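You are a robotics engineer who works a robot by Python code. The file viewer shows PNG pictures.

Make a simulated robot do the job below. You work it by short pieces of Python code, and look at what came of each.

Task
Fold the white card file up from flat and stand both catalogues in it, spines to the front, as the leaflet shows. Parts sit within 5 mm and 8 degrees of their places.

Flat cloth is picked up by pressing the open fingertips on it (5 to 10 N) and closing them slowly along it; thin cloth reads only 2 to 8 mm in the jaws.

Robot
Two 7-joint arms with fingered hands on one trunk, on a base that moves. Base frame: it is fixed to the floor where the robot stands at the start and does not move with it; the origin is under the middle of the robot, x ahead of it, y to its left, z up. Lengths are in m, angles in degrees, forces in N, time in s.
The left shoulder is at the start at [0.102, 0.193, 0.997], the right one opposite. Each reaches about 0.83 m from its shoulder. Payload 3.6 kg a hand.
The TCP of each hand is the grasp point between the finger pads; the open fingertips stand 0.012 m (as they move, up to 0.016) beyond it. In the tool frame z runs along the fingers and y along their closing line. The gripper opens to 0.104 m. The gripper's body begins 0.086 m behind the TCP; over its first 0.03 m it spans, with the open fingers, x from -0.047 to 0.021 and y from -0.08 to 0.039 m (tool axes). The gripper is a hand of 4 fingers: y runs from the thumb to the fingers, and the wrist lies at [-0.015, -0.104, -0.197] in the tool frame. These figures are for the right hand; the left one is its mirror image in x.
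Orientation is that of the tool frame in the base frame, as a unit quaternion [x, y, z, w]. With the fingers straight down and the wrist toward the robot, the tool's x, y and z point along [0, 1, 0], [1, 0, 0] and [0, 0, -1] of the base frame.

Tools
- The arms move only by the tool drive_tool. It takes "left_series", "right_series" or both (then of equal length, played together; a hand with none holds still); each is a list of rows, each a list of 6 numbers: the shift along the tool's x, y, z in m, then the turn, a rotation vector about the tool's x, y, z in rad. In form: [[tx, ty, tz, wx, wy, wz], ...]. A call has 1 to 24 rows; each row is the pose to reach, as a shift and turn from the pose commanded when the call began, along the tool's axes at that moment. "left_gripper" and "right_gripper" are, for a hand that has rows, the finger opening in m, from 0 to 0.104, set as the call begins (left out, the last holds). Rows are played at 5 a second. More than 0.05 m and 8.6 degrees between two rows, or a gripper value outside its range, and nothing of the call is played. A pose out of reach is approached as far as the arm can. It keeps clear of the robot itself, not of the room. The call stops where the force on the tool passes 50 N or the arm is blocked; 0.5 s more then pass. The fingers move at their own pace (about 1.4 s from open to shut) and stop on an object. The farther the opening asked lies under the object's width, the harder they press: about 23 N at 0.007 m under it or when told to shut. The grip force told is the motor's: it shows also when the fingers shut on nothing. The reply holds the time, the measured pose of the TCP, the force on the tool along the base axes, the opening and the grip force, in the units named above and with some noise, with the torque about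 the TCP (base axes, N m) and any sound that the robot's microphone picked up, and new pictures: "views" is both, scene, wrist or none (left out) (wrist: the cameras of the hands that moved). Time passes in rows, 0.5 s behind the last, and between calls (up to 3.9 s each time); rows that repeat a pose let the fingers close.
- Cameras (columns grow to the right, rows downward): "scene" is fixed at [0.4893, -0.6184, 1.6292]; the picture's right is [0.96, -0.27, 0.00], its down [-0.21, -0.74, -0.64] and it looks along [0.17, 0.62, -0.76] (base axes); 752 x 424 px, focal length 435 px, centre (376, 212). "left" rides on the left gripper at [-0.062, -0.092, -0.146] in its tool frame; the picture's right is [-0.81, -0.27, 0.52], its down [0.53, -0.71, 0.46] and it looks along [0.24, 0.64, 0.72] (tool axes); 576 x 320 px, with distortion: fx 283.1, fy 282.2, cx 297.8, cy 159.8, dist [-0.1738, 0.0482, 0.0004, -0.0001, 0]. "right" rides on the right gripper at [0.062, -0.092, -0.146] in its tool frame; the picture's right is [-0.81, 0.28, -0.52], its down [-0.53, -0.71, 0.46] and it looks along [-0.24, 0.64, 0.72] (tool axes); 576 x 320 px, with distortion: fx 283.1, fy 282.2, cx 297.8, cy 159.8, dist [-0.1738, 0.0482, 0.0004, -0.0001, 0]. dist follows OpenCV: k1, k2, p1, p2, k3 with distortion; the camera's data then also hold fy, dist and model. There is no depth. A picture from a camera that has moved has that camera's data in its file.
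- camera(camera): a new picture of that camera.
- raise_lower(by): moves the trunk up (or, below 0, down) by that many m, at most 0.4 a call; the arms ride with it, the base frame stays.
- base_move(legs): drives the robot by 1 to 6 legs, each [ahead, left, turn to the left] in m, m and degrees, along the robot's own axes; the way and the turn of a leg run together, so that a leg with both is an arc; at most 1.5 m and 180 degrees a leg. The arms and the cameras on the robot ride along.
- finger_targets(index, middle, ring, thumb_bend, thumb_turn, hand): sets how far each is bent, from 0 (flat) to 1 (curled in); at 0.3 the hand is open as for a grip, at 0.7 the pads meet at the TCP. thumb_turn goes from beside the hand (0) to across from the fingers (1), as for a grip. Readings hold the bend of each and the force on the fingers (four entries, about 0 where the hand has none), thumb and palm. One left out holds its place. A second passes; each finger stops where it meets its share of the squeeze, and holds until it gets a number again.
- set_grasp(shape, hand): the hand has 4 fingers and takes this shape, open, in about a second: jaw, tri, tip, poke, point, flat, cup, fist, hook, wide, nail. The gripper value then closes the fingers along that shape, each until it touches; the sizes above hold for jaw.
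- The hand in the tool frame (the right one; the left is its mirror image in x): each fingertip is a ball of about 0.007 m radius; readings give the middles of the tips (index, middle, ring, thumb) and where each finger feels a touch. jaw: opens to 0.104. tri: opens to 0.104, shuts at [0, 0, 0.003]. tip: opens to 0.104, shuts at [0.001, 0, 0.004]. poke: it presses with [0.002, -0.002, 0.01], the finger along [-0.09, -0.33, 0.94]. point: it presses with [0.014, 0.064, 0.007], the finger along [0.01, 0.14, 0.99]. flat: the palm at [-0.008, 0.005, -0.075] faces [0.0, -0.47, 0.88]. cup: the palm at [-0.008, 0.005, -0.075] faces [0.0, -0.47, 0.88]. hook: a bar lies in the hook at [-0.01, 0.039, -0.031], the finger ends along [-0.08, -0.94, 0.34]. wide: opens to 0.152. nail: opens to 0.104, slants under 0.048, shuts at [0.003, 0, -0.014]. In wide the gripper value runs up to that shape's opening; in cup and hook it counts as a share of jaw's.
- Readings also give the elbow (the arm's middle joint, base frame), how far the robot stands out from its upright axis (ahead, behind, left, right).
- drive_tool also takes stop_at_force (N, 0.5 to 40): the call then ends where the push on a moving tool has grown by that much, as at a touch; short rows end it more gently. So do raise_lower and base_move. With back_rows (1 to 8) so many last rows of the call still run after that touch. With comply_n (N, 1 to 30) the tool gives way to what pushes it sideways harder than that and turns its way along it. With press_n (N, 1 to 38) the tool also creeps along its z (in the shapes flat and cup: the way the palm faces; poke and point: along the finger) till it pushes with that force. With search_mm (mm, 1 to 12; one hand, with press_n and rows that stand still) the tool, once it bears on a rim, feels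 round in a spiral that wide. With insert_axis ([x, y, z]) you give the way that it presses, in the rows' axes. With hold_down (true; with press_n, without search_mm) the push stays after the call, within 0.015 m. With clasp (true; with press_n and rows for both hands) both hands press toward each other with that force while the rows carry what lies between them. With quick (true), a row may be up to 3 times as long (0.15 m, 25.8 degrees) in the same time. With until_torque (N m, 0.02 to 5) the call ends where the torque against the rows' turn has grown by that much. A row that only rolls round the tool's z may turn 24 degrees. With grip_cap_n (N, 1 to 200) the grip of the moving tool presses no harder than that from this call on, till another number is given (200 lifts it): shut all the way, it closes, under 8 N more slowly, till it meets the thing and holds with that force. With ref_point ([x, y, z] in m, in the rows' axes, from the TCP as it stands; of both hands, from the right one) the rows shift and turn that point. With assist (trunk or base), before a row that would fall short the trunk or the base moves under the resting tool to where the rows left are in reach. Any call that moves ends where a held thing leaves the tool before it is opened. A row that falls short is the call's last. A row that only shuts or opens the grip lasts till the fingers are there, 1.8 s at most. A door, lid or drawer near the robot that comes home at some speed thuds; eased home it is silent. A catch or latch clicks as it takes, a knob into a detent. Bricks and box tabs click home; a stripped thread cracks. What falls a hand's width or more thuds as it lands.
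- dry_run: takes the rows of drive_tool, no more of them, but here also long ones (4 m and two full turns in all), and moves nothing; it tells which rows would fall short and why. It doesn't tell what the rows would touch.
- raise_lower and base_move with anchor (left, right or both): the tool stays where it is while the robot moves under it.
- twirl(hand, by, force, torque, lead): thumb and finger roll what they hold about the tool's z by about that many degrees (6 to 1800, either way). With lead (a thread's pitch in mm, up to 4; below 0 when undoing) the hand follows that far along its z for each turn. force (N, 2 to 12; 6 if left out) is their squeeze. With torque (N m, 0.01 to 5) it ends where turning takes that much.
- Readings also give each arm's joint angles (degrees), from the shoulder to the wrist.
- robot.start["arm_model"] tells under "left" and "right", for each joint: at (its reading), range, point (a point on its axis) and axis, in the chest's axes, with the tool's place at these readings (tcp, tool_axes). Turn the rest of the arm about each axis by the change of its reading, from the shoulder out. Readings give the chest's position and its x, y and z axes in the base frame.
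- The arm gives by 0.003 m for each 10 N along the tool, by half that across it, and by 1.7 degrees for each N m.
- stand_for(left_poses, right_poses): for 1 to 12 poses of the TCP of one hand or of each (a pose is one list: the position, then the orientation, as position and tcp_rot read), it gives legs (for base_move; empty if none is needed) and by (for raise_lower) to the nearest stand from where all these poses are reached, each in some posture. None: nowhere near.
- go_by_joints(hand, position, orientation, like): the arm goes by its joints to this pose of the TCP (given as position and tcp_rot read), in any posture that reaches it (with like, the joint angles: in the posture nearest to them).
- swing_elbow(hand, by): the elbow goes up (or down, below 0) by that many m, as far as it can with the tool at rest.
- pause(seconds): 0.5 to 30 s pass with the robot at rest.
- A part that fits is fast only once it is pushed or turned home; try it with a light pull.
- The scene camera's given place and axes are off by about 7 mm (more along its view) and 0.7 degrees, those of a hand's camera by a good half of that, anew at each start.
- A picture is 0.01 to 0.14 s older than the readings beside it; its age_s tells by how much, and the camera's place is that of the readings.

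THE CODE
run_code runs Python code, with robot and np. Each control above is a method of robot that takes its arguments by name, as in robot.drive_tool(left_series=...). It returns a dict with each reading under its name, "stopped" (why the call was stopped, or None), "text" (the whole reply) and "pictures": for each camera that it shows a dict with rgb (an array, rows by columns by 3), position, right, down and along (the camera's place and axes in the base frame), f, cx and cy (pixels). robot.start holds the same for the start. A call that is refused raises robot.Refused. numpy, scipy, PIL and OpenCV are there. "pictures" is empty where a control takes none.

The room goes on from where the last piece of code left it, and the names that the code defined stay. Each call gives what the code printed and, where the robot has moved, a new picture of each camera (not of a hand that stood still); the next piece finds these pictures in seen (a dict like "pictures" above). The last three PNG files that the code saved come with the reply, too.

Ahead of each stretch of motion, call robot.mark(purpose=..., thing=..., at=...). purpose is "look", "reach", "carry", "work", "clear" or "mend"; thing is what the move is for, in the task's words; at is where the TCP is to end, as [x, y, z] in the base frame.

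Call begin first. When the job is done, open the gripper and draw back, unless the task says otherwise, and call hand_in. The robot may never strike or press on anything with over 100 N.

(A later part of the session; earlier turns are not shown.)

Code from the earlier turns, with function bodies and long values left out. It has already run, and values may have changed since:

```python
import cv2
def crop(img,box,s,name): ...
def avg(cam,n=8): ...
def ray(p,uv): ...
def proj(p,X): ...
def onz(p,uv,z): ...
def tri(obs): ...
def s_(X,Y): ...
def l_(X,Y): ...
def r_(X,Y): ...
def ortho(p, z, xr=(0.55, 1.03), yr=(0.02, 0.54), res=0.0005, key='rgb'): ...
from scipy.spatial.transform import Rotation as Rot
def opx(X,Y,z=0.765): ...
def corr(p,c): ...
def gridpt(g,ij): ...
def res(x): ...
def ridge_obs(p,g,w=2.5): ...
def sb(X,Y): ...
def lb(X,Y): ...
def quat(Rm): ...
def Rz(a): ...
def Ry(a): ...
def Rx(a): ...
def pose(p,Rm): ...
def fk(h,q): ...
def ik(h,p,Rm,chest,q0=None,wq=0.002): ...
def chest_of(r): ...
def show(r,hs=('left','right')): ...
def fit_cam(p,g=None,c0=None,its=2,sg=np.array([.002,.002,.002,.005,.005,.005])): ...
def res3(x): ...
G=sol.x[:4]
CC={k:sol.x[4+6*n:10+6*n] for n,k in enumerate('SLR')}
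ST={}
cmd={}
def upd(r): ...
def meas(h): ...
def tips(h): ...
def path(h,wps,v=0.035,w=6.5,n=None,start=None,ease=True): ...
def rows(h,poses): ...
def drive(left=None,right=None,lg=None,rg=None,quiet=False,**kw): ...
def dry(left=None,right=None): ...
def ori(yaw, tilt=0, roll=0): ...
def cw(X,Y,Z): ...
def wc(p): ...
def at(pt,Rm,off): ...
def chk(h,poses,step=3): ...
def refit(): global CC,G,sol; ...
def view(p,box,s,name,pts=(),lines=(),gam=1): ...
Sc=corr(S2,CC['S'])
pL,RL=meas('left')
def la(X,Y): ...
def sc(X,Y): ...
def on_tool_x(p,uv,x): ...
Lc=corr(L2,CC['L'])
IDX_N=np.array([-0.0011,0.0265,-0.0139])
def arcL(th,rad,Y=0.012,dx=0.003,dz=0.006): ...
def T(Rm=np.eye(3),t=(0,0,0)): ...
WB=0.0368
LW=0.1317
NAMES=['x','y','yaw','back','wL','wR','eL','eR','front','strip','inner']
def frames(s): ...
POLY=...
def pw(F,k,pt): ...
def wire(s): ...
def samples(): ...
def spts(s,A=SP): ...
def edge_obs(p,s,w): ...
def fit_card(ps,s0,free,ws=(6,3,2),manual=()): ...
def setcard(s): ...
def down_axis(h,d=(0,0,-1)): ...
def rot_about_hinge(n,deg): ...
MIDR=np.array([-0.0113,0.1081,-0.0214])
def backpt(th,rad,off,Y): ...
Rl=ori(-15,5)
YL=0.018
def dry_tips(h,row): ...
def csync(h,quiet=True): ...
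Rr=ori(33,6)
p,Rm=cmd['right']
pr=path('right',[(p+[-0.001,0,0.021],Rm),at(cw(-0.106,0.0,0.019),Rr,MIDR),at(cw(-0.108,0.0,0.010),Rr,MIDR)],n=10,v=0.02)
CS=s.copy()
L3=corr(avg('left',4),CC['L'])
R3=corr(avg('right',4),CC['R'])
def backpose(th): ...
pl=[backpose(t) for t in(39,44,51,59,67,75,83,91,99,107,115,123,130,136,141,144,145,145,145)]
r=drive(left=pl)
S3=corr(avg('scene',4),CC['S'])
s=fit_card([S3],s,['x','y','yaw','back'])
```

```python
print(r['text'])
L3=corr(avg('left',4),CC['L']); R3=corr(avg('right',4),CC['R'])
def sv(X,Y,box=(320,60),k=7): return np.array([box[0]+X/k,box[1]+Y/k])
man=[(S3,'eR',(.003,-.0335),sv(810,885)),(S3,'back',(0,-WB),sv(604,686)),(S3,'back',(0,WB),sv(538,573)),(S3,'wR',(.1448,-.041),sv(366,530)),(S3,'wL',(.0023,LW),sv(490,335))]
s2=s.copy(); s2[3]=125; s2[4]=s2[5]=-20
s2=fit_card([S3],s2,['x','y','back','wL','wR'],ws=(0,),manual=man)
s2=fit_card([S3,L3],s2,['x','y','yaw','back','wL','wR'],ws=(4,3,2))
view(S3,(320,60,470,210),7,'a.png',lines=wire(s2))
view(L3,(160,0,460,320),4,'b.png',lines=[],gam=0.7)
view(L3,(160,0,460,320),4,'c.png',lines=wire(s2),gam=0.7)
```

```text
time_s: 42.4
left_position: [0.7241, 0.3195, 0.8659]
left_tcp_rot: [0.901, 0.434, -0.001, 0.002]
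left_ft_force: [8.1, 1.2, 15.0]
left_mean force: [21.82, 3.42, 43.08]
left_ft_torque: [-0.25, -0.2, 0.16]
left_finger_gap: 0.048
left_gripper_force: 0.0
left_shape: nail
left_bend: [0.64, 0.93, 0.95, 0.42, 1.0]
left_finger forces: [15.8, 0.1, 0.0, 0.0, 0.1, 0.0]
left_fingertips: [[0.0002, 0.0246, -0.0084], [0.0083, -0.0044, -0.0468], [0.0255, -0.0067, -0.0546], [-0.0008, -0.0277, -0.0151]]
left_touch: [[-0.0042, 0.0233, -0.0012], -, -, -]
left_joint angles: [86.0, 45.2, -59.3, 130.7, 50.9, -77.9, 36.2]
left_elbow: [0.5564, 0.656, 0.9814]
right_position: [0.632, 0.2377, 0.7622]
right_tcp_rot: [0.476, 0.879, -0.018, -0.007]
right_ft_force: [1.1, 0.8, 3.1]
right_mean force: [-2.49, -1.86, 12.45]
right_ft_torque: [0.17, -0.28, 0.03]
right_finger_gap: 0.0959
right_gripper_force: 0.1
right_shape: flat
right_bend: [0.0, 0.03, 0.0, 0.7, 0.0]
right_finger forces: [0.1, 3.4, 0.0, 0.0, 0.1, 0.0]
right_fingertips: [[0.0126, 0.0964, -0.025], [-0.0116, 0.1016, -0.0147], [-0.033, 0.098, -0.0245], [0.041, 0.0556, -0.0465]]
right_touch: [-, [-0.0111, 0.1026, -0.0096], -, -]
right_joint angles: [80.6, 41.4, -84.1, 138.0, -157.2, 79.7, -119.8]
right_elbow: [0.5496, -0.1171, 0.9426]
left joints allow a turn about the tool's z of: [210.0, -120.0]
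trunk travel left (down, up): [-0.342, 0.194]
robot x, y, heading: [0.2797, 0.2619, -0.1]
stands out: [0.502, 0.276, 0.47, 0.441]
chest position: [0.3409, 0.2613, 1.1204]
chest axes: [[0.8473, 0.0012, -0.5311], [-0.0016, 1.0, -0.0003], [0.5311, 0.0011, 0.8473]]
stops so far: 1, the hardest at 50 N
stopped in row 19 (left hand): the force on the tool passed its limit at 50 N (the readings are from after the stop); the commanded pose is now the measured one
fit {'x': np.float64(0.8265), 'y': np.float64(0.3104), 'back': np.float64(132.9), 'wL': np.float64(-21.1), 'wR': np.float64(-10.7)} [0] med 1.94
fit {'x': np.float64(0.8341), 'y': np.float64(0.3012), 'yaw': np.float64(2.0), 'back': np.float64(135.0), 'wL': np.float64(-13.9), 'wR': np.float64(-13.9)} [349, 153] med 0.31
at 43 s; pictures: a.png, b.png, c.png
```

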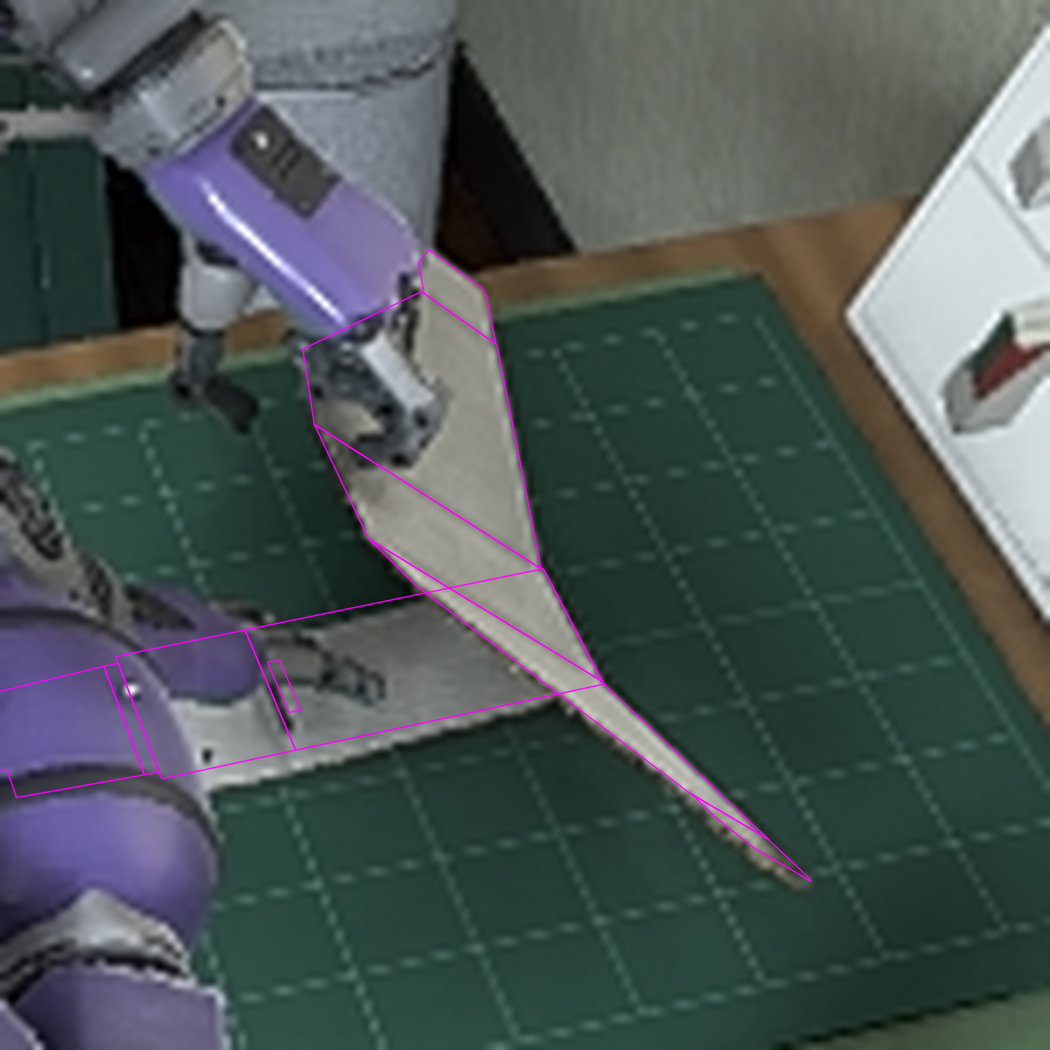

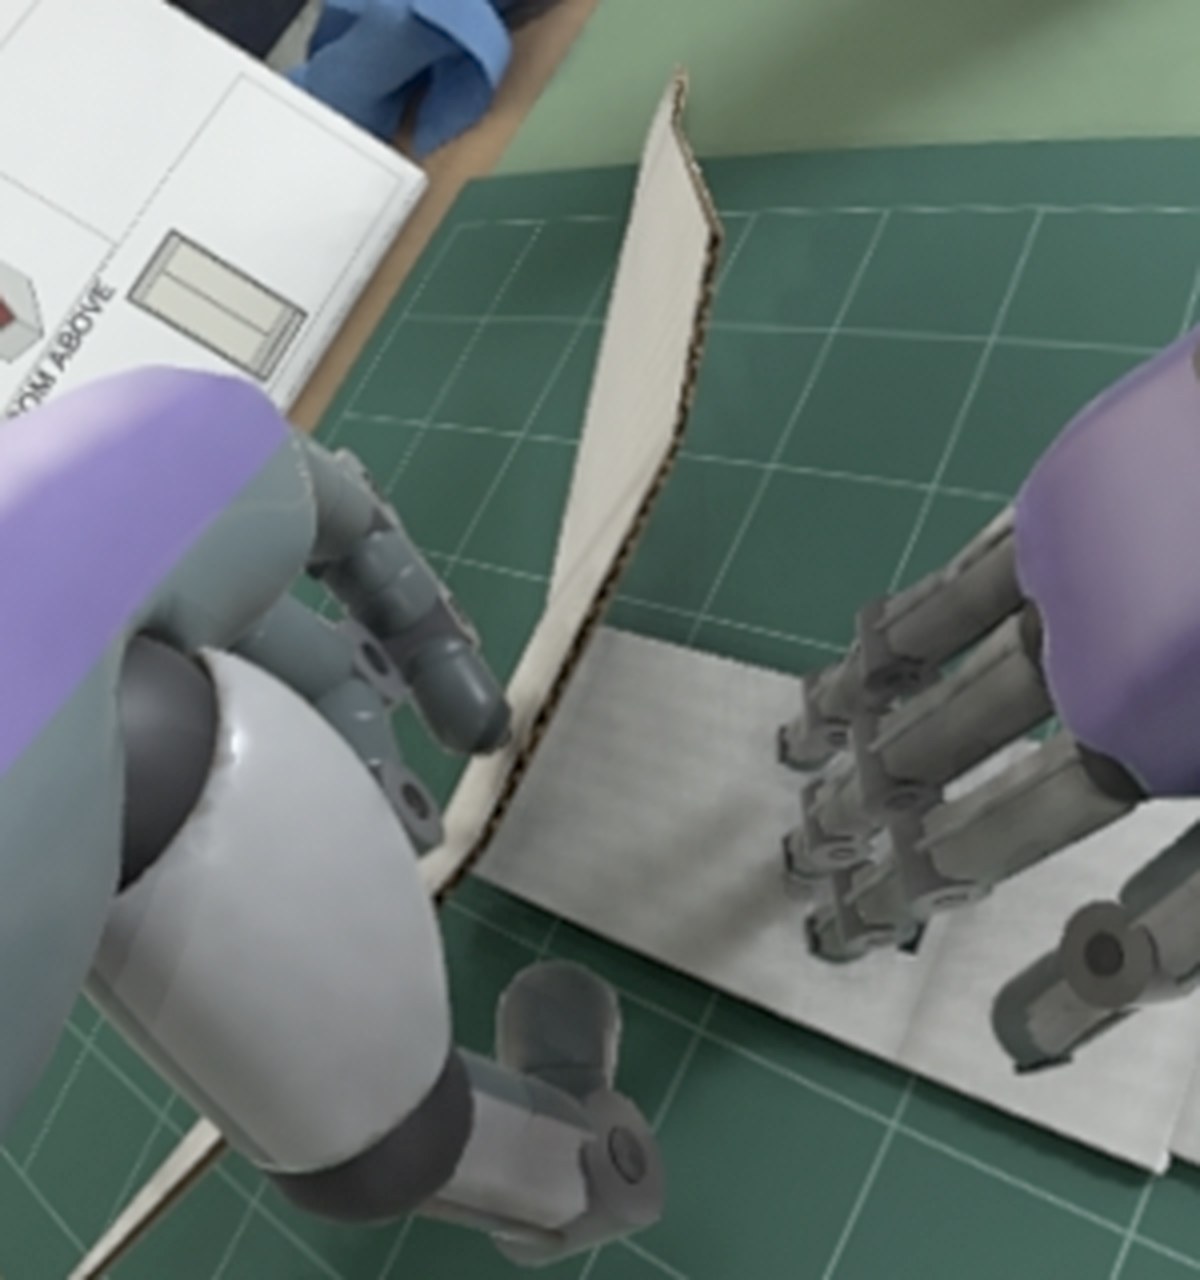

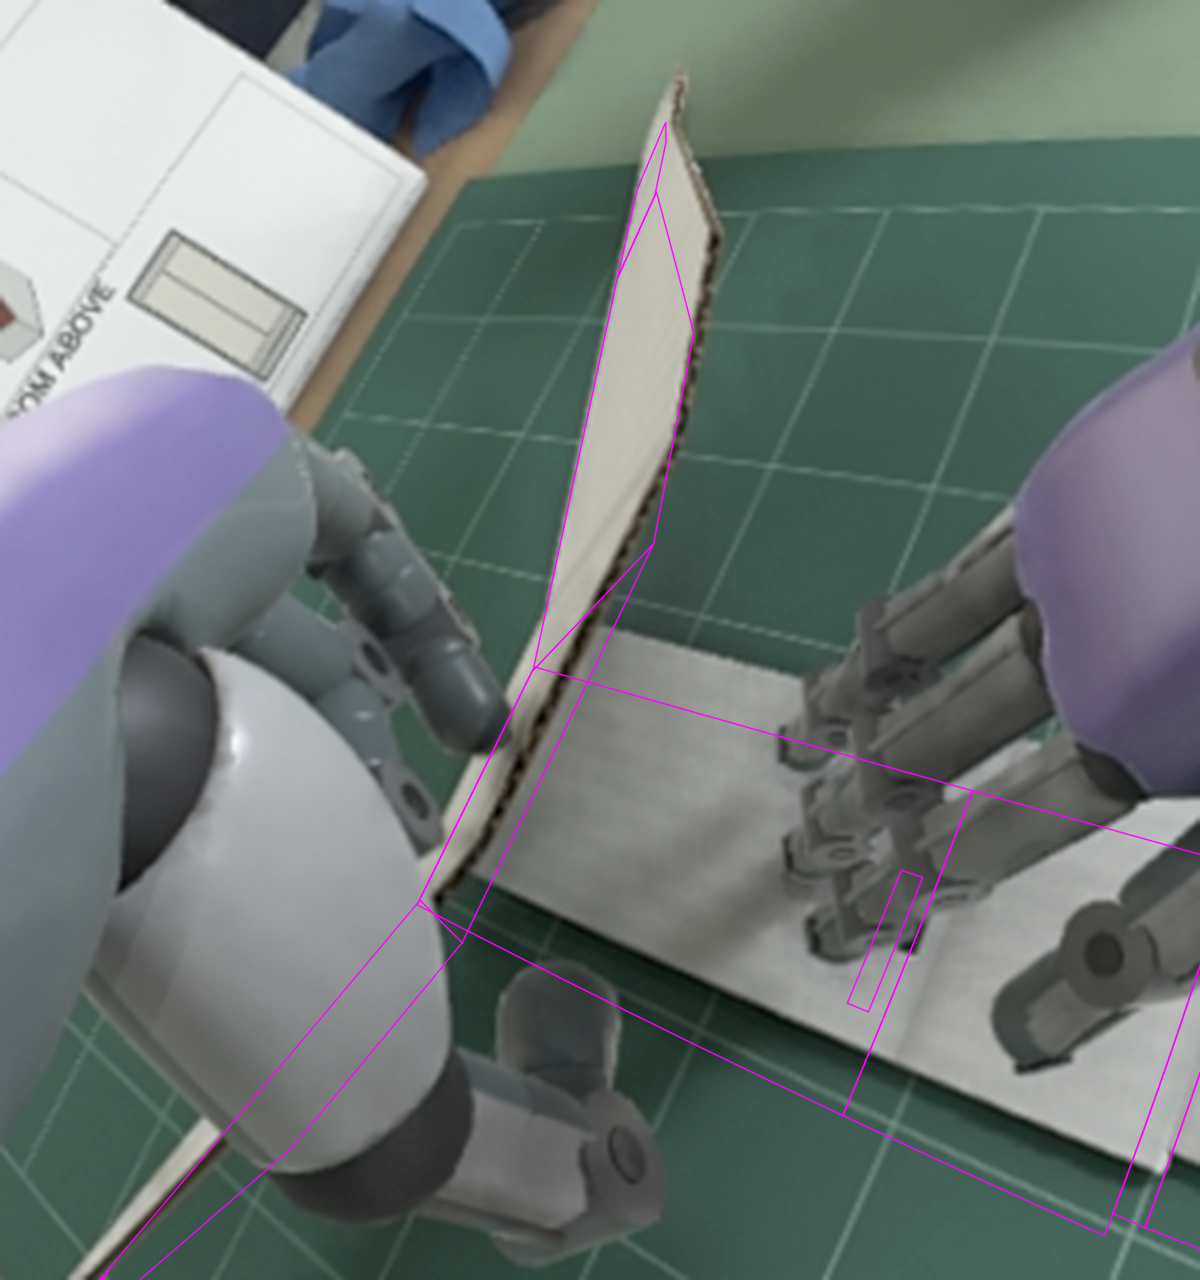

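```python
csync('left',False); csync('right',False)
def backpose2(th):
    rc=np.interp(th,[55,90,120,128],[0.1415,0.1405,0.139,0.139]); yw=np.interp(th,[55,90,128],[-20,-25,-38])
    return at(backpt(th,rc,0.0075,0.016),ori(yw,np.interp(th,[100,128],[5,1])),IDX_N)
pl=[backpose2(t) for t in(128,123,116,108,99,90,81,72,64,58,55)]
print(np.round(pl[0][0]-cmd['left'][0],4))
robot.mark(purpose='mend',thing='white card file: ease the back off its stop',at=[float(v) for v in pl[-1][0]])
r=drive(left=pl); show(r,['right']); print(r.get('left_touch'),np.round(wc(tips('left')),4))
S3=corr(avg('scene',4),CC['S']); L3=corr(avg('left',4),CC['L'])
for b in(55,62,70):
    s=CS.copy(); s[3]=b; s=fit_card([S3],s,['x','y','yaw','back','wL','wR'],ws=(8,5,3,2))
view(S3,(320,60,470,210),7,'a.png',lines=wire(s))
```

```text
left cmd-meas mm [-3.4 -2.  -6.7] deg [ 1.    1.1  -0.45]
right cmd-meas mm [ 0.8 -0.7 -0.2] deg [-0.45  1.11 -0.16]
[0.009  0.0026 0.0068]
t 45.7 stopped None []
left [0.8905, 0.3184, 0.8649] F [-0.7, -0.5, -0.1] gap 0.0403 grip 0.1 ff [0.0, 0.3, 0.0, 0.0, 0.0, 0.0] q [97.4, 26.8, -60.5, 89.2, 49.8, -79.0, 32.6] elb [0.6284, 0.5707, 1.0043]
  err mm [-0.8 -0.4 -0.5] deg 0.3
["left joints allow a turn about the tool's z of: [80.0, -110.0]", 'stops so far: 1, the hardest at 50 N']
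t 45.7 stopped None []
right [0.6326, 0.2366, 0.7612] F [0.2, -0.4, -0.3] gap 0.0959 grip 0.0 ff [0.1, 0.0, 0.0, 0.1, 0.0, 0.1] q [80.9, 40.9, -83.9, 137.4, -155.8, 80.2, -120.0] elb [0.5523, -0.1124, 0.9449]
None [[0.0871 0.0152 0.1123]
 [0.0641 0.035  0.1475]
 [0.0691 0.0516 0.1554]
 [0.0366 0.0361 0.118 ]]
fit {'x': np.float64(0.8277), 'y': np.float64(0.2912), 'yaw': np.float64(2.9), 'back': np.float64(55.7), 'wL': np.float64(-1.3), 'wR': np.float64(-1.6)} [314] med 0.11
fit {'x': np.float64(0.8277), 'y': np.float64(0.2912), 'yaw': np.float64(2.9), 'back': np.float64(55.7), 'wL': np.float64(-1.3), 'wR': np.float64(-1.6)} [314] med 0.11
fit {'x': np.float64(0.8277), 'y': np.float64(0.2912), 'yaw': np.float64(2.9), 'back': np.float64(55.7), 'wL': np.float64(-1.3), 'wR': np.float64(-1.6)} [314] med 0.11
at 46 s; pictures: scene, left, a.png
```

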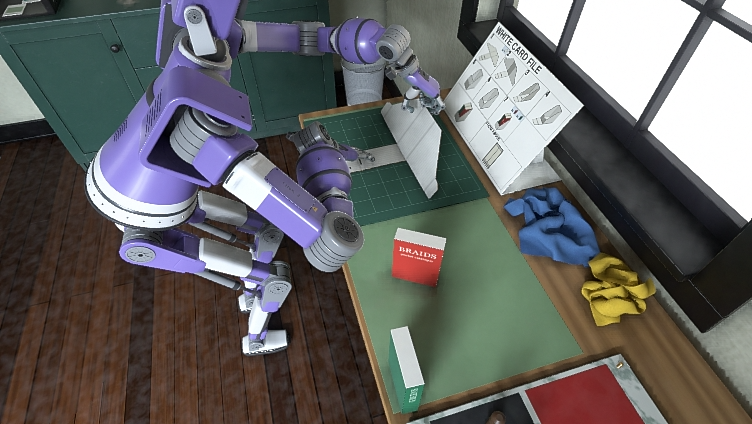

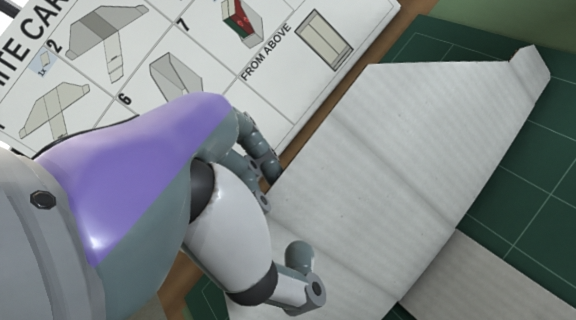

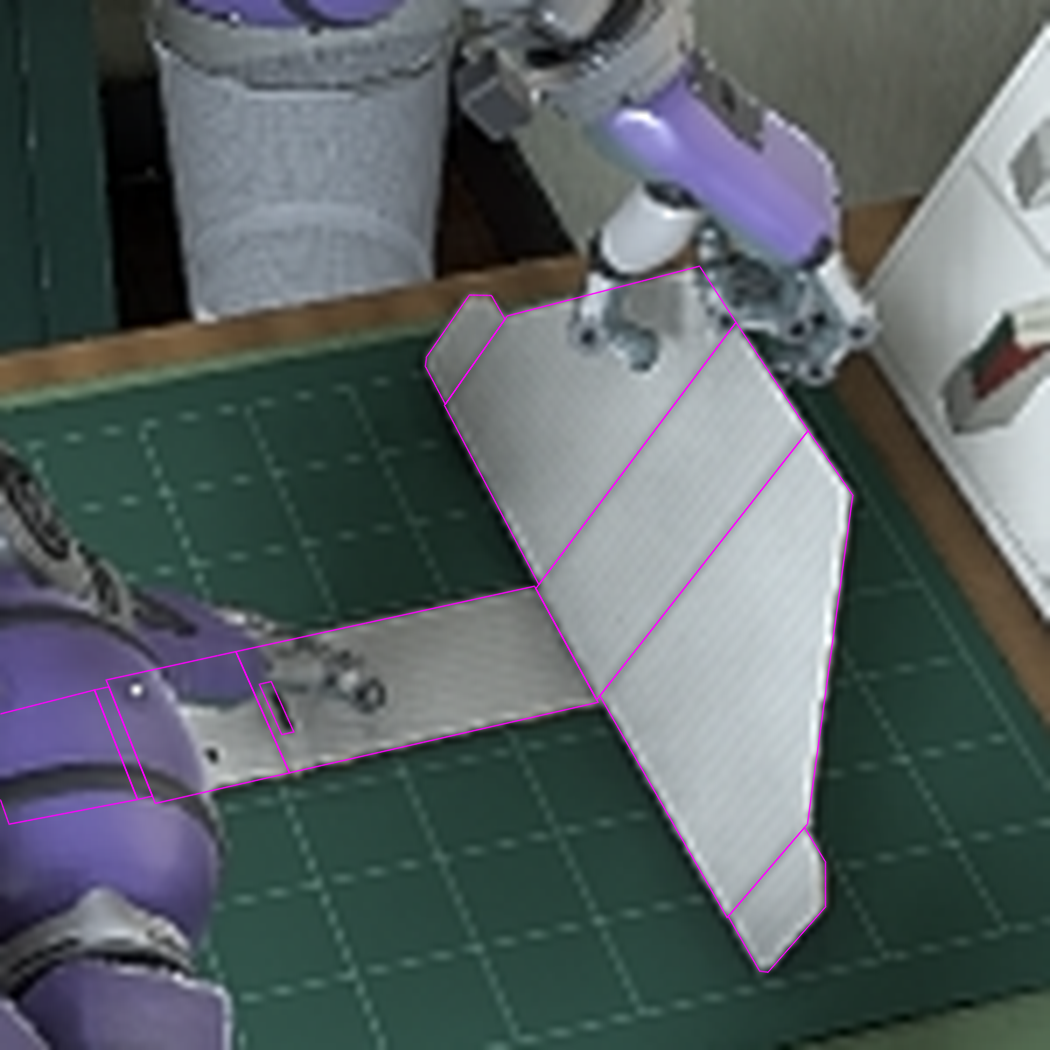

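```python
CS=s.copy(); setcard(CS)
p,Rm=cmd['left']
pl=[(p+[0.005,0,0.007],Rm),(p+[0.011,0,0.018],Rm),(p+[0.013,0,0.032],Rm),(p+[0.012,0,0.045],Rm)]
robot.mark(purpose='clear',thing='white card file: the back',at=[float(v) for v in pl[-1][0]])
r=drive(left=pl)
S3=corr(avg('scene',4),CC['S']); L3=corr(avg('left',4),CC['L'])
for b in(56,64,72):
    s=CS.copy(); s[3]=b; s=fit_card([S3],s,['x','y','yaw','back','wL','wR'],ws=(8,5,3,2))
view(S3,(320,60,470,210),7,'a.png',lines=wire(s))
```

```text
t 47.0 stopped None []
left [0.9036, 0.3207, 0.9095] F [0.8, 0.3, 0.1] gap 0.0403 grip 0.2 ff [0.0, 0.1, 0.0, 0.1, 0.0, 0.1] q [102.1, 24.9, -58.4, 85.9, 52.7, -82.7, 30.2] elb [0.6363, 0.5612, 1.0243]
  err mm [ 0.3  1.9 -0.9] deg 0.2
["left joints allow a turn about the tool's z of: [80.0, -110.0]", 'stops so far: 1, the hardest at 50 N']
fit {'x': np.float64(0.8281), 'y': np.float64(0.2908), 'yaw': np.float64(2.9), 'back': np.float64(56.0), 'wL': np.float64(-1.1), 'wR': np.float64(-1.2)} [347] med 0.13
fit {'x': np.float64(0.8281), 'y': np.float64(0.2908), 'yaw': np.float64(2.9), 'back': np.float64(56.0), 'wL': np.float64(-1.1), 'wR': np.float64(-1.2)} [347] med 0.13
fit {'x': np.float64(0.8281), 'y': np.float64(0.2908), 'yaw': np.float64(2.9), 'back': np.float64(56.0), 'wL': np.float64(-1.1), 'wR': np.float64(-1.2)} [347] med 0.13
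at 47 s; pictures: scene, left, a.png
```

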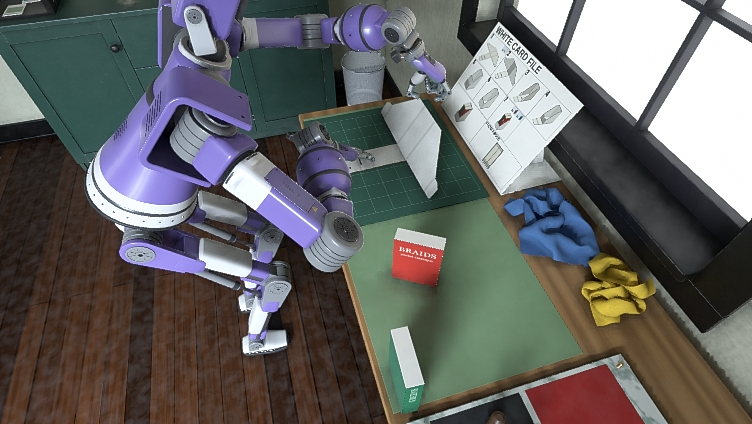

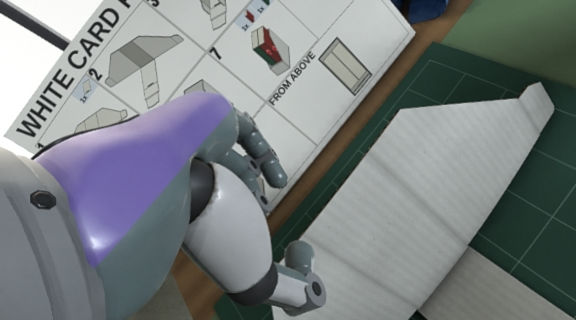

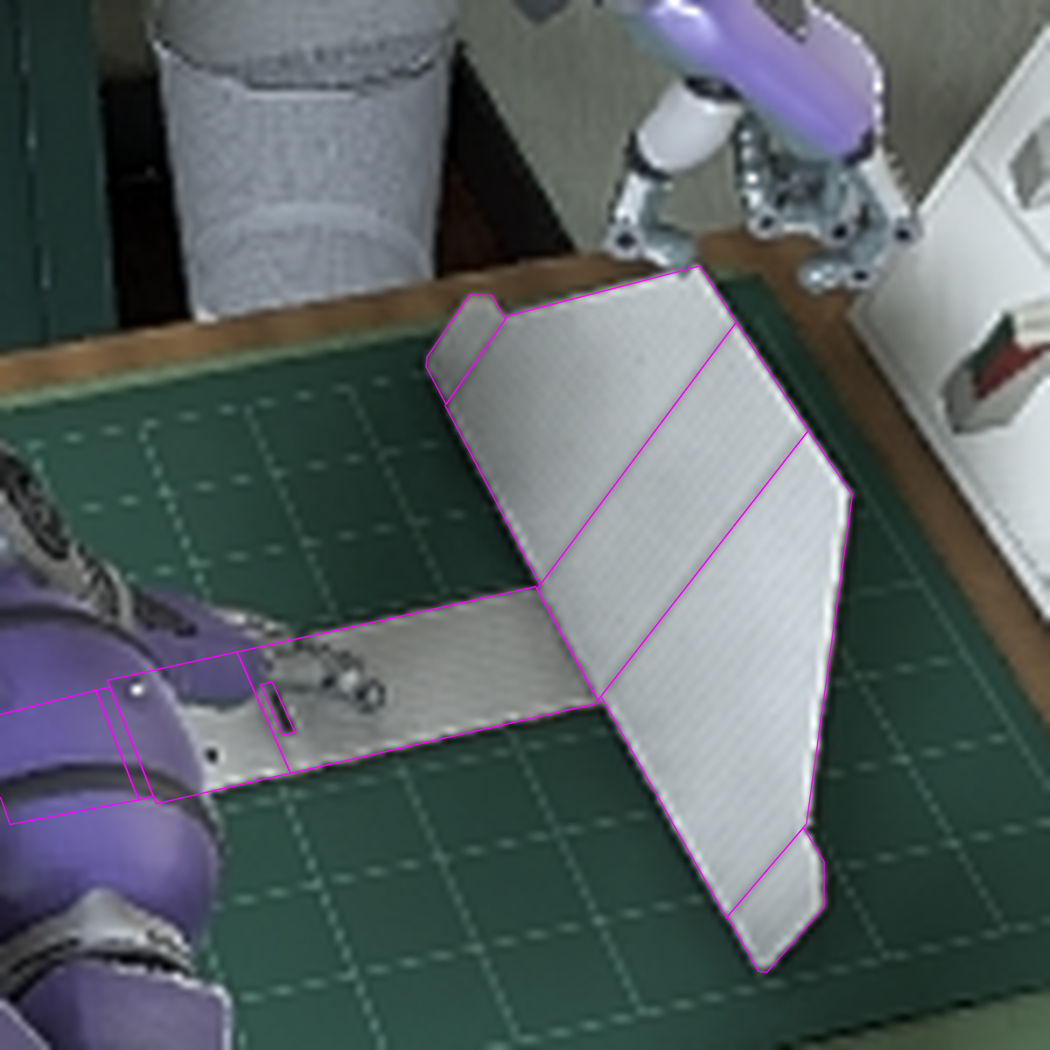

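```python
CS=s.copy(); setcard(CS)
print('table edge',np.round(onz(S3,[[299.5,116],[320,180],[350,280],[385,420]],0.760),3))
R3=corr(avg('right',3),CC['R']); print(np.round(onz(R3,[[100,62],[160,163],[235,290]],0.760),3))
robot.mark(purpose='reach',thing='white card file: left side',at=[0.813,0.321,0.91])
r=upd(robot.base_move(legs=[[-0.09,0,0]],anchor='right')); show(r); print(r['robot x, y, heading'])
r=upd(robot.set_grasp(shape='flat',hand='left')); print(r['left_fingertips'])
csync('left',False);csync('right',False); print(np.round(wc(tips('right')),4)); print(np.round(wc(tips('left')),4))
S3=corr(avg('scene',4),CC['S']); s=fit_card([S3],CS,['x','y','yaw','back','wL','wR'])
```

```text
table edge [[ 0.565  0.546  0.76 ]
 [ 0.575  0.244  0.76 ]
 [ 0.582 -0.095  0.76 ]
 [ 0.576 -0.408  0.76 ]]
[[0.559 0.373 0.76 ]
 [0.567 0.298 0.76 ]
 [0.57  0.218 0.76 ]]
t 49.6 stopped None []
left [0.8126, 0.3194, 0.9085] F [0.7, 0.1, -0.1] gap 0.0403 grip 0.0 ff [0.1, 0.1, 0.0, 0.0, 0.1, 0.1] q [102.1, 25.0, -58.4, 85.9, 52.7, -82.6, 30.1] elb [0.5452, 0.5621, 1.0249]
right [0.6321, 0.2366, 0.7611] F [-0.4, 0.6, 0.5] gap 0.0959 grip 0.1 ff [0.0, 0.1, 0.1, 0.0, 0.0, 0.1] q [87.1, 38.7, -80.0, 121.2, -144.8, 70.2, -129.8] elb [0.4858, -0.1037, 0.9642]
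[0.187, 0.2648, 0.2]
[[-0.0104, 0.0928, -0.0206], [0.011, 0.0989, -0.0137], [0.0323, 0.0888, -0.0147], [-0.0471, 0.0514, -0.0443]]
left cmd-meas mm [ 1.3 -0.   0.8] deg [ 0.13 -0.02 -0.04]
right cmd-meas mm [-0.5  0.  -0.4] deg [0.1  0.12 0.02]
[[-0.1198  0.0163  0.0172]
 [-0.0997  0.0003  0.0108]
 [-0.0956 -0.0224  0.0167]
 [-0.1682  0.0212  0.0408]]
[[ 0.0685 -0.0169  0.1569]
 [ 0.0818  0.0007  0.1494]
 [ 0.0809  0.0242  0.1511]
 [ 0.0182 -0.0353  0.1843]]
fit {'x': np.float64(0.828), 'y': np.float64(0.2908), 'yaw': np.float64(2.9), 'back': np.float64(55.9), 'wL': np.float64(-1.1), 'wR': np.float64(-1.2)} [333] med 0.13
at 51 s; pictures: scene, left
```

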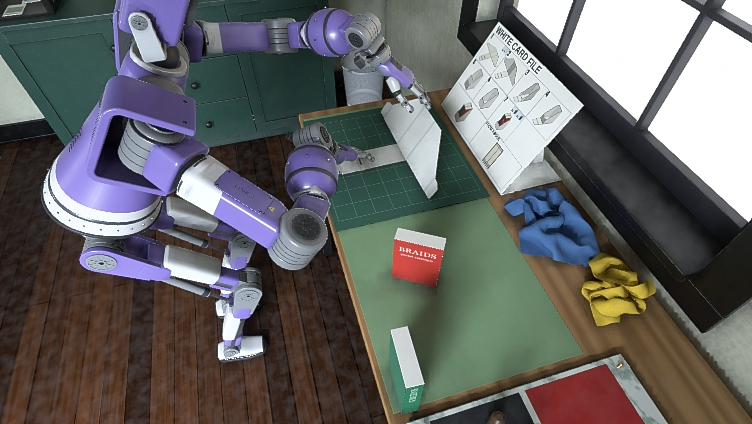

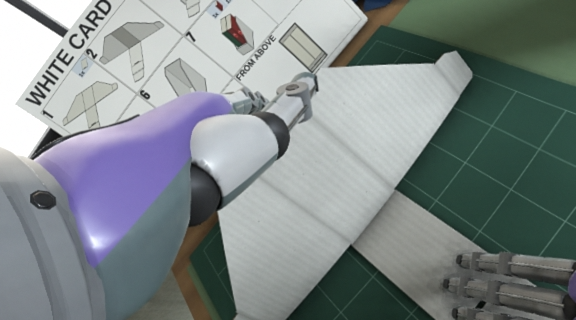

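```python
robot.mark(purpose='work',thing='white card file: draw it to the table edge and hold it',at=[0.592,0.236,0.757])
p,Rm=cmd['right']
pr=[(p+[0,0,-0.003],Rm),(p+[0,0,-0.006],Rm)]+[(p+[-0.04*u,-0.001*u,-0.006],Rm) for u in(0,0.1,0.3,0.55,0.8,0.95,1,1,1)]
r=drive(right=pr,press_n=9,hold_down=True,insert_axis=down_axis('right'))
S3=corr(avg('scene',4),CC['S']); s=CS.copy(); s[0]-=0.04; s=fit_card([S3],s,['x','y','yaw','back','wL','wR'],ws=(8,5,3,2))
view(S3,(300,60,470,210),6,'a.png',lines=wire(s))
```

```text
t 53.2 stopped None []
right [0.5969, 0.2378, 0.7504] F [5.3, 0.8, 9.2] gap 0.0959 grip 0.1 ff [0.8, 8.1, 1.1, 0.0, 0.0, 0.0] q [82.3, 40.6, -82.0, 127.9, -154.0, 71.6, -124.6] elb [0.4655, -0.1156, 0.9491]
  err mm [ 4.8  1.6 -5.3] deg 2.3
["right joints allow a turn about the tool's z of: [320.0, -40.0]", 'stops so far: 1, the hardest at 50 N']
fit {'x': np.float64(0.8266), 'y': np.float64(0.2905), 'yaw': np.float64(2.9), 'back': np.float64(56.0), 'wL': np.float64(-1.2), 'wR': np.float64(-1.2)} [359] med 0.12
at 53 s; pictures: scene, right, left, a.png
```

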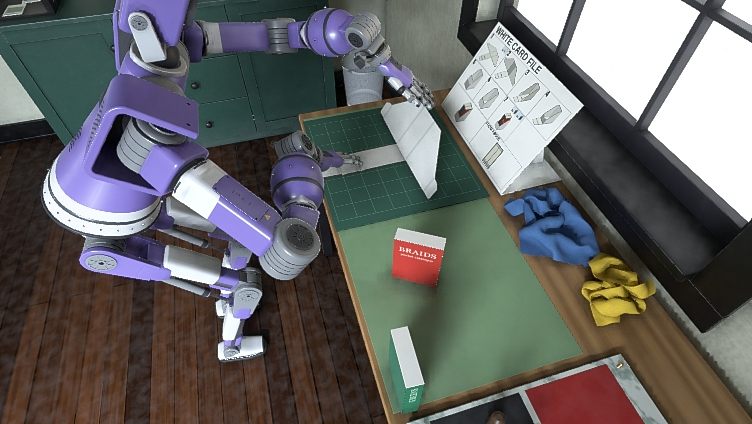

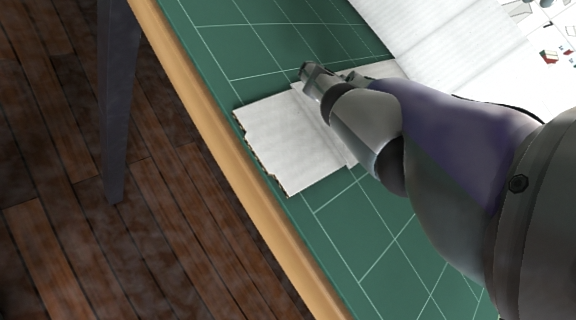

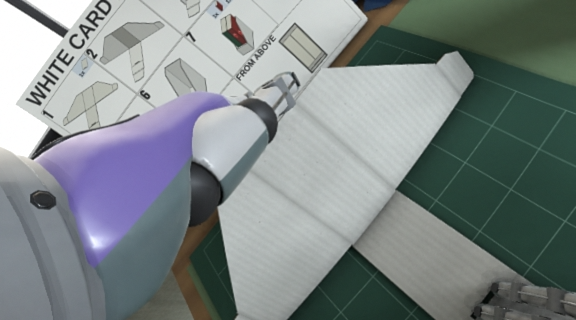

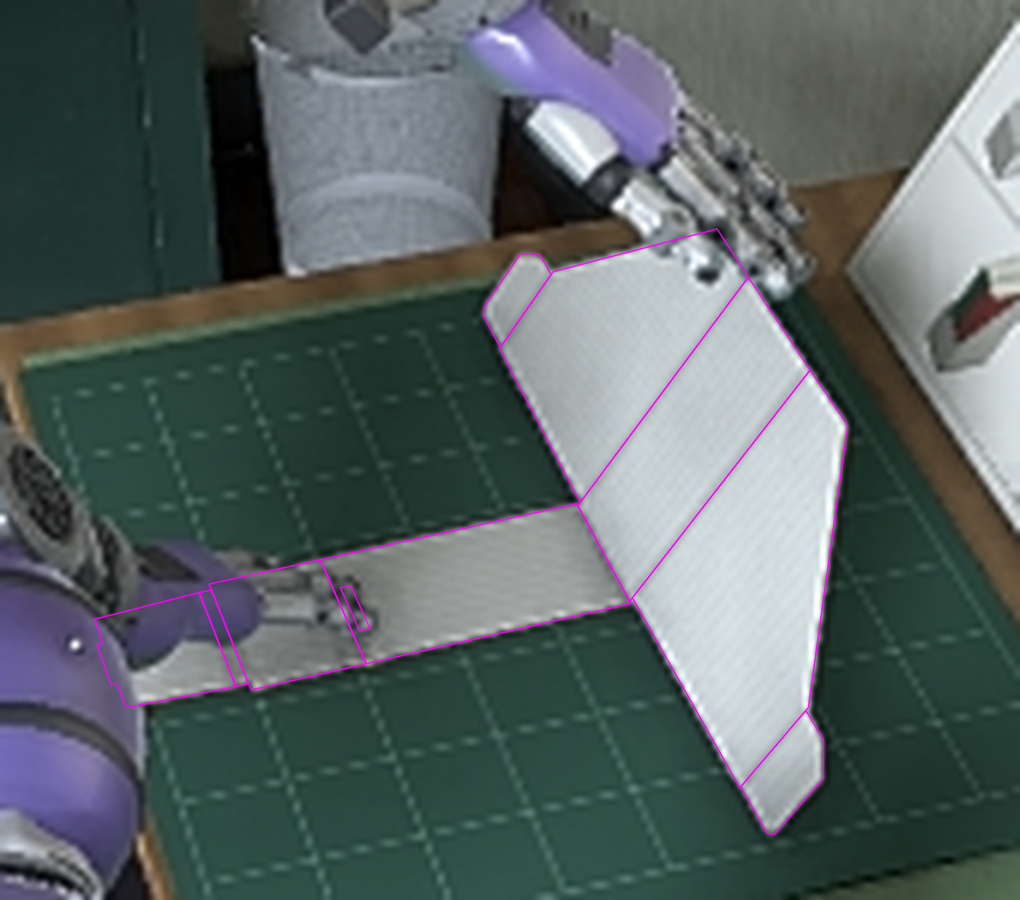

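```python
CS=s.copy(); setcard(CS)
print(np.round(wc(tips('right')),4))
robot.mark(purpose='reach',thing='white card file: left side',at=[0.82,0.46,0.81])
r=upd(robot.set_grasp(shape='point',hand='left')); print(r['left_fingertips'],r['left_bend'],r['left_finger_gap'])
csync('left',False)
L3=corr(avg('left',4),CC['L']); S3=corr(avg('scene',4),CC['S'])
view(L3,(150,60,450,320),4,'a.png',tips('left'),gam=0.8)
view(S3,(380,60,460,130),14,'b.png',tips('left'))
```

```text
[[-0.1543  0.0181  0.0091]
 [-0.1319  0.0041  0.0071]
 [-0.1303 -0.0208  0.0088]
 [-0.2035  0.0228  0.0312]]
[[-0.0131, 0.0602, 0.0018], [0.0105, -0.0083, -0.0531], [0.0248, -0.011, -0.0564], [-0.0186, 0.0331, -0.0262]] [0.28, 0.97, 0.96, 0.97, 0.61] 0.0001
left cmd-meas mm [-0.3 -0.4 -0. ] deg [ 0.08  0.05 -0.03]
at 54 s; pictures: scene, a.png, b.png
```

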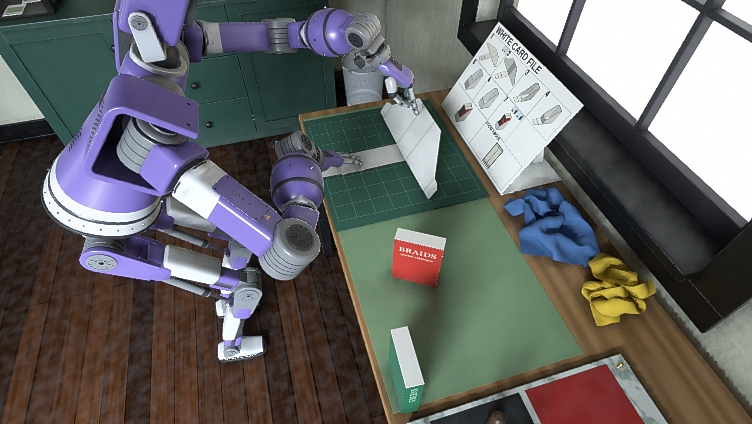

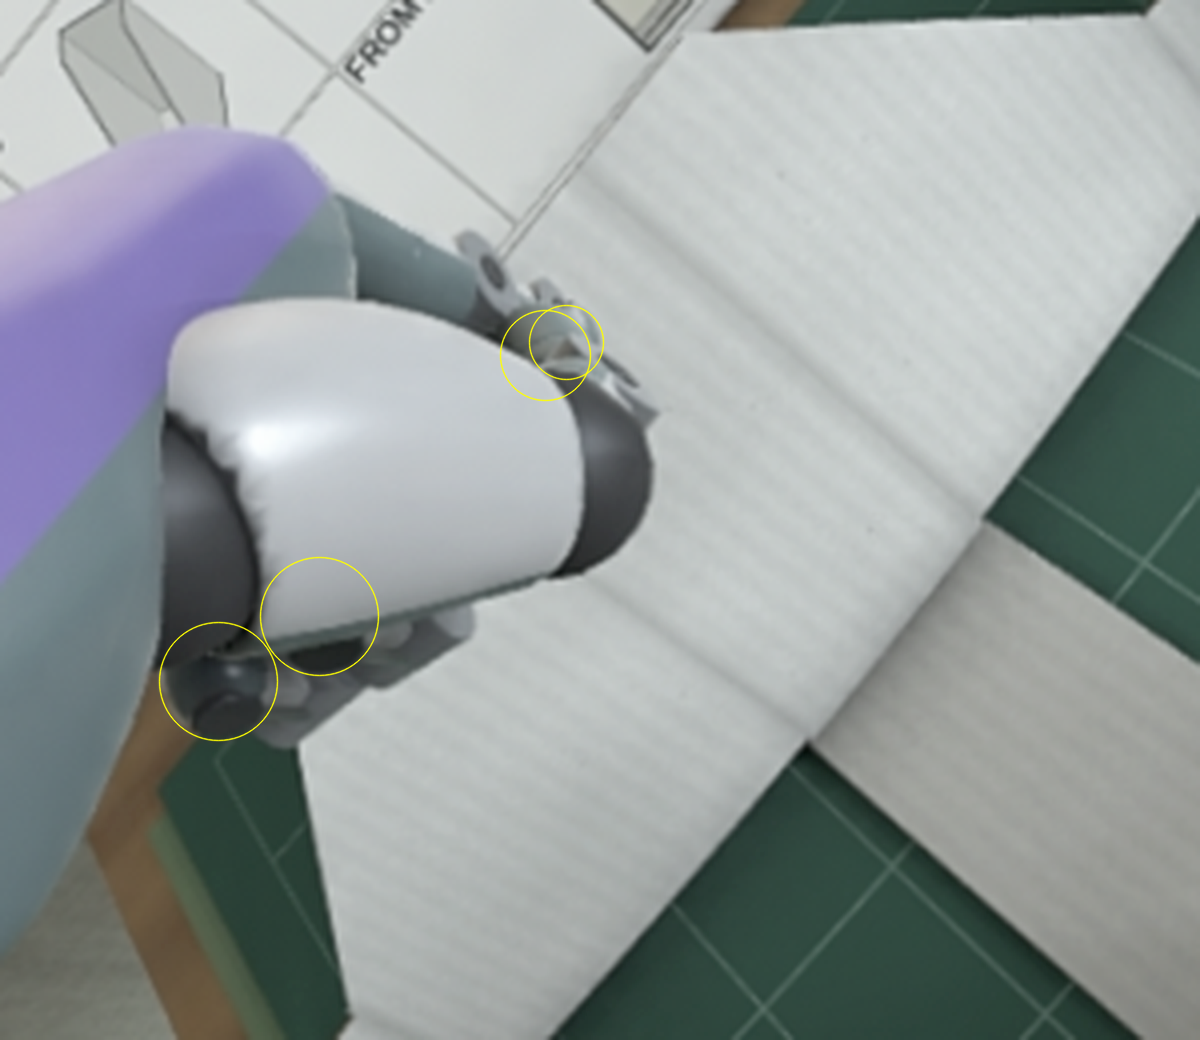

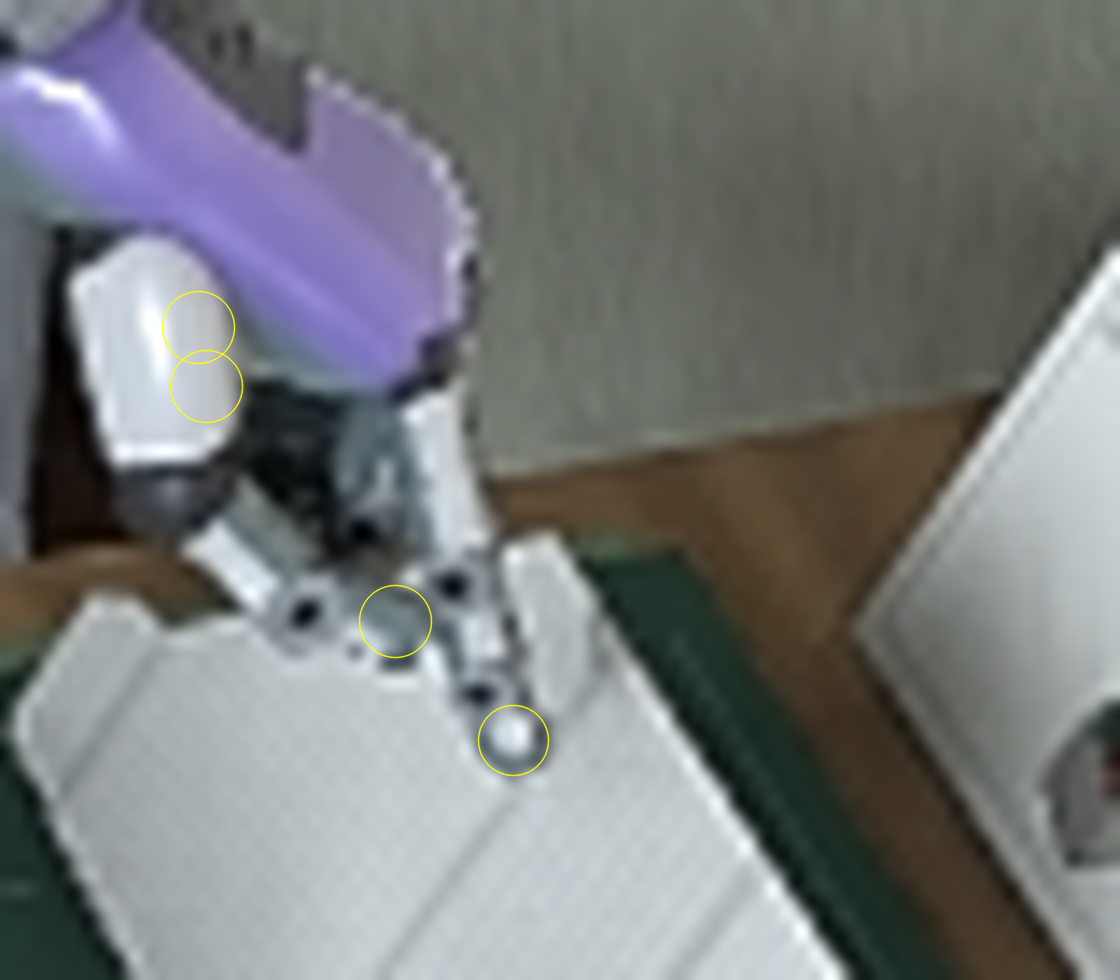

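```python
def chain(name,P,rad):
    out=[]
    for i in range(len(P)-1):
        a,b=np.array(P[i],float),np.array(P[i+1],float); n=max(2,int(np.linalg.norm(b-a)/0.005))
        for t in np.arange(n+(i==len(P)-2))/n: out.append((name+str(i),a+(b-a)*t,rad[i]+(rad[i+1]-rad[i])*t))
    return out
def mirror(M): return [(n,p*[-1,1,1],r) for n,p,r in M]
def palmL():
    out=[]
    for x in(-0.008,0.011,0.031): out+=chain('palm',[(x,0.028,-0.068),(x,-0.02,-0.098),(x*0.7+0.004,-0.06,-0.135)],[.014,.017,.025])
    return out
CURL=chain('mid',[(.011,.038,-.058),(.01,.031,-.030),(.01,.002,-.032),(.0105,-.008,-.05)],[.008,.008,.0075,.007])+chain('ring',[(.029,.031,-.061),(.027,.026,-.034),(.026,-.002,-.038),(.025,-.011,-.056)],[.008,.008,.0075,.007])
POINT_L=palmL()+CURL+chain('idx',[(-.008,.033,-.06),(-.011,.052,-.036),(-.0125,.058,-.014),(-.0131,.0602,.0018)],[.008,.008,.0075,.007])+chain('th',[(-.008,-.03,-.088),(-.02,-.018,-.05),(-.024,.010,-.028),(-.0186,.0331,-.0262)],[.018,.012,.008,.007])
FLAT_L=palmL()+chain('idx',[(-.008,.033,-.06),(-.0126,.0964,-.025)],[.009,.007])+chain('mid',[(.011,.038,-.058),(.0113,.1081,-.0214)],[.009,.007])+chain('ring',[(.029,.031,-.061),(.033,.098,-.0245)],[.009,.007])+chain('th',[(-.012,-.03,-.092),(-.036,.008,-.074),(-.041,.0556,-.0465)],[.018,.012,.007])
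FLAT_R=mirror(FLAT_L); POINT_R=mirror(POINT_L)
def poly_dist(Q,poly):
    poly=np.array(poly); a=poly; b=np.roll(poly,-1,0); e=b-a
    q=Q[:,None,:2]-a[None]; t=np.clip((q*e).sum(2)/(e*e).sum(1),0,1); d2=np.linalg.norm(q-t[...,None]*e,axis=2).min(1)
    ins=np.array([cv2.pointPolygonTest((poly*1000).astype(np.float32),(float(x*1000),float(y*1000)),False)>=0 for x,y in Q[:,:2]])
    return np.hypot(np.where(ins,0,d2),Q[:,2])
def clear(M,pose_,s,lim=0.006,skip=()):
    p,Rm=pose_; W=p+np.array([m[1] for m in M])@Rm.T; rad=np.array([m[2] for m in M]); nm=np.array([m[0] for m in M]); F=frames(s); out={}
    for k in POLY:
        if k in skip: continue
        Q=(W-F[k][:3,3])@F[k][:3,:3]; d=poly_dist(Q,POLY[k])-rad-0.001
        for n in set(nm[d<lim]): out[n+'-'+k]=round(float(d[nm==n].min()*1000),1)
    dz=W[:,2]-rad-G[2]
    if dz.min()<lim: out['mat-'+nm[dz.argmin()]]=round(float(dz.min()*1000),1)
    return dict(sorted(out.items(),key=lambda kv:kv[1]))
def handdist(M1,P1,M2,P2):
    A=P1[0]+np.array([m[1] for m in M1])@P1[1].T; B=P2[0]+np.array([m[1] for m in M2])@P2[1].T
    return round(float((np.linalg.norm(A[:,None]-B[None],axis=2)-np.array([m[2] for m in M1])[:,None]-np.array([m[2] for m in M2])[None]).min()*1000))
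IDX_P=np.array([-0.0131,0.0602,0.0018])
def st(**k):
    s=CS.copy()
    for a,b in k.items(): s[NAMES.index(a)]=b
    return s
def wingpose(w,side='L',th=None):
    sg=1 if side=='L' else -1
    th=np.interp(w,[0,35,90,150],[56,64,62,60]) if th is None else th
    s=st(**{'back':th,'w'+side:w}); F=frames(s)
    h=np.interp(w,[0,45,90,130],[0.046,0.044,0.038,0.032]); off=np.interp(w,[0,30,60,90],[0.020,0.016,0.012,0.008])
    c=pw(F,'w'+side,(h,sg*0.12,-off))
    Rm=ori(sg*np.interp(w,[0,90,150],[-20,-32,-48])+CS[2],12)
    return at(c,Rm,IDX_P*[sg,1,1]),s
Rr=ori(36,6); holdR=at(cw(-0.106,0.0,0.009),Rr,MIDR)
q=ST['left_joint angles']
for w in(0,15,30,45,60,75,90,105,120,135,150,160):
    P_,s_w=wingpose(w); q,e,pp=ik('left',*P_,chest_of(ST),q)
    print(w,np.round(wc(P_[0]+P_[1]@IDX_P),3),clear(POINT_L,P_,s_w),'| R',clear(FLAT_R,holdR,s_w,0.02,skip=('floor','front','strip','inner')),handdist(POINT_L,P_,FLAT_R,holdR),np.round(q[3]),round(e,1))
```

```text
0 [0.042 0.157 0.028] {'idx1-wL': -2.4, 'idx2-wL': 3.7, 'idx0-wL': 5.3} | R {'mat-mid0': 2.0} 186 79.0 0.0
15 [0.011 0.157 0.047] {'idx1-wL': -0.7, 'idx2-wL': 2.8} | R {'mat-mid0': 2.0} 177 89.0 0.0
30 [-0.021  0.149  0.062] {'idx1-wL': 0.4, 'idx2-wL': 2.2} | R {'mat-mid0': 2.0} 164 98.0 0.0
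45 [-0.048  0.132  0.074] {'idx1-wL': 0.3, 'idx2-wL': 1.3, 'idx2-eL': 5.6} | R {'mat-mid0': 2.0} 141 105.0 0.0
60 [-0.068  0.107  0.083] {'idx1-wL': -0.1, 'idx2-wL': 0.5, 'th2-eL': 2.1, 'idx2-eL': 3.5, 'idx1-eL': 4.6} | R {'mat-mid0': 2.0} 117 110.0 0.0
75 [-0.082  0.078  0.089] {'idx1-wL': -0.3, 'idx2-wL': -0.1, 'idx2-eL': 2.0, 'th2-eL': 2.7, 'idx1-eL': 3.0} | R {'mat-mid0': 2.0} 95 112.0 0.0
90 [-0.088  0.045  0.091] {'idx2-wL': -0.6, 'idx1-wL': -0.2, 'idx2-eL': 1.1, 'idx1-eL': 1.8} | R {'mat-mid0': 2.0} 78 112.0 0.0
105 [-0.087  0.013  0.089] {'idx2-wL': 0.0, 'idx1-wL': 2.1, 'idx2-eL': 2.4, 'idx1-eL': 2.9} | R {'mat-mid0': 2.0} 65 109.0 0.0
120 [-0.078 -0.016  0.082] {'idx2-wL': 0.0, 'idx2-eL': 4.0, 'idx1-wL': 4.3, 'idx1-eL': 4.8} | R {'mat-mid0': 2.0} 57 104.0 0.0
135 [-0.063 -0.042  0.073] {'idx2-wL': -0.0, 'idx2-eL': 5.5} | R {'mat-mid0': 2.0} 59 96.0 0.0
150 [-0.042 -0.063  0.062] {'idx2-wL': 0.0} | R {'mat-mid0': 2.0} 68 87.0 0.0
160 [-0.026 -0.073  0.053] {'idx2-wL': -0.0} | R {'mat-mid0': 2.0} 72 80.0 0.0
at 54 s; pictures: none, as the robot has not moved
```

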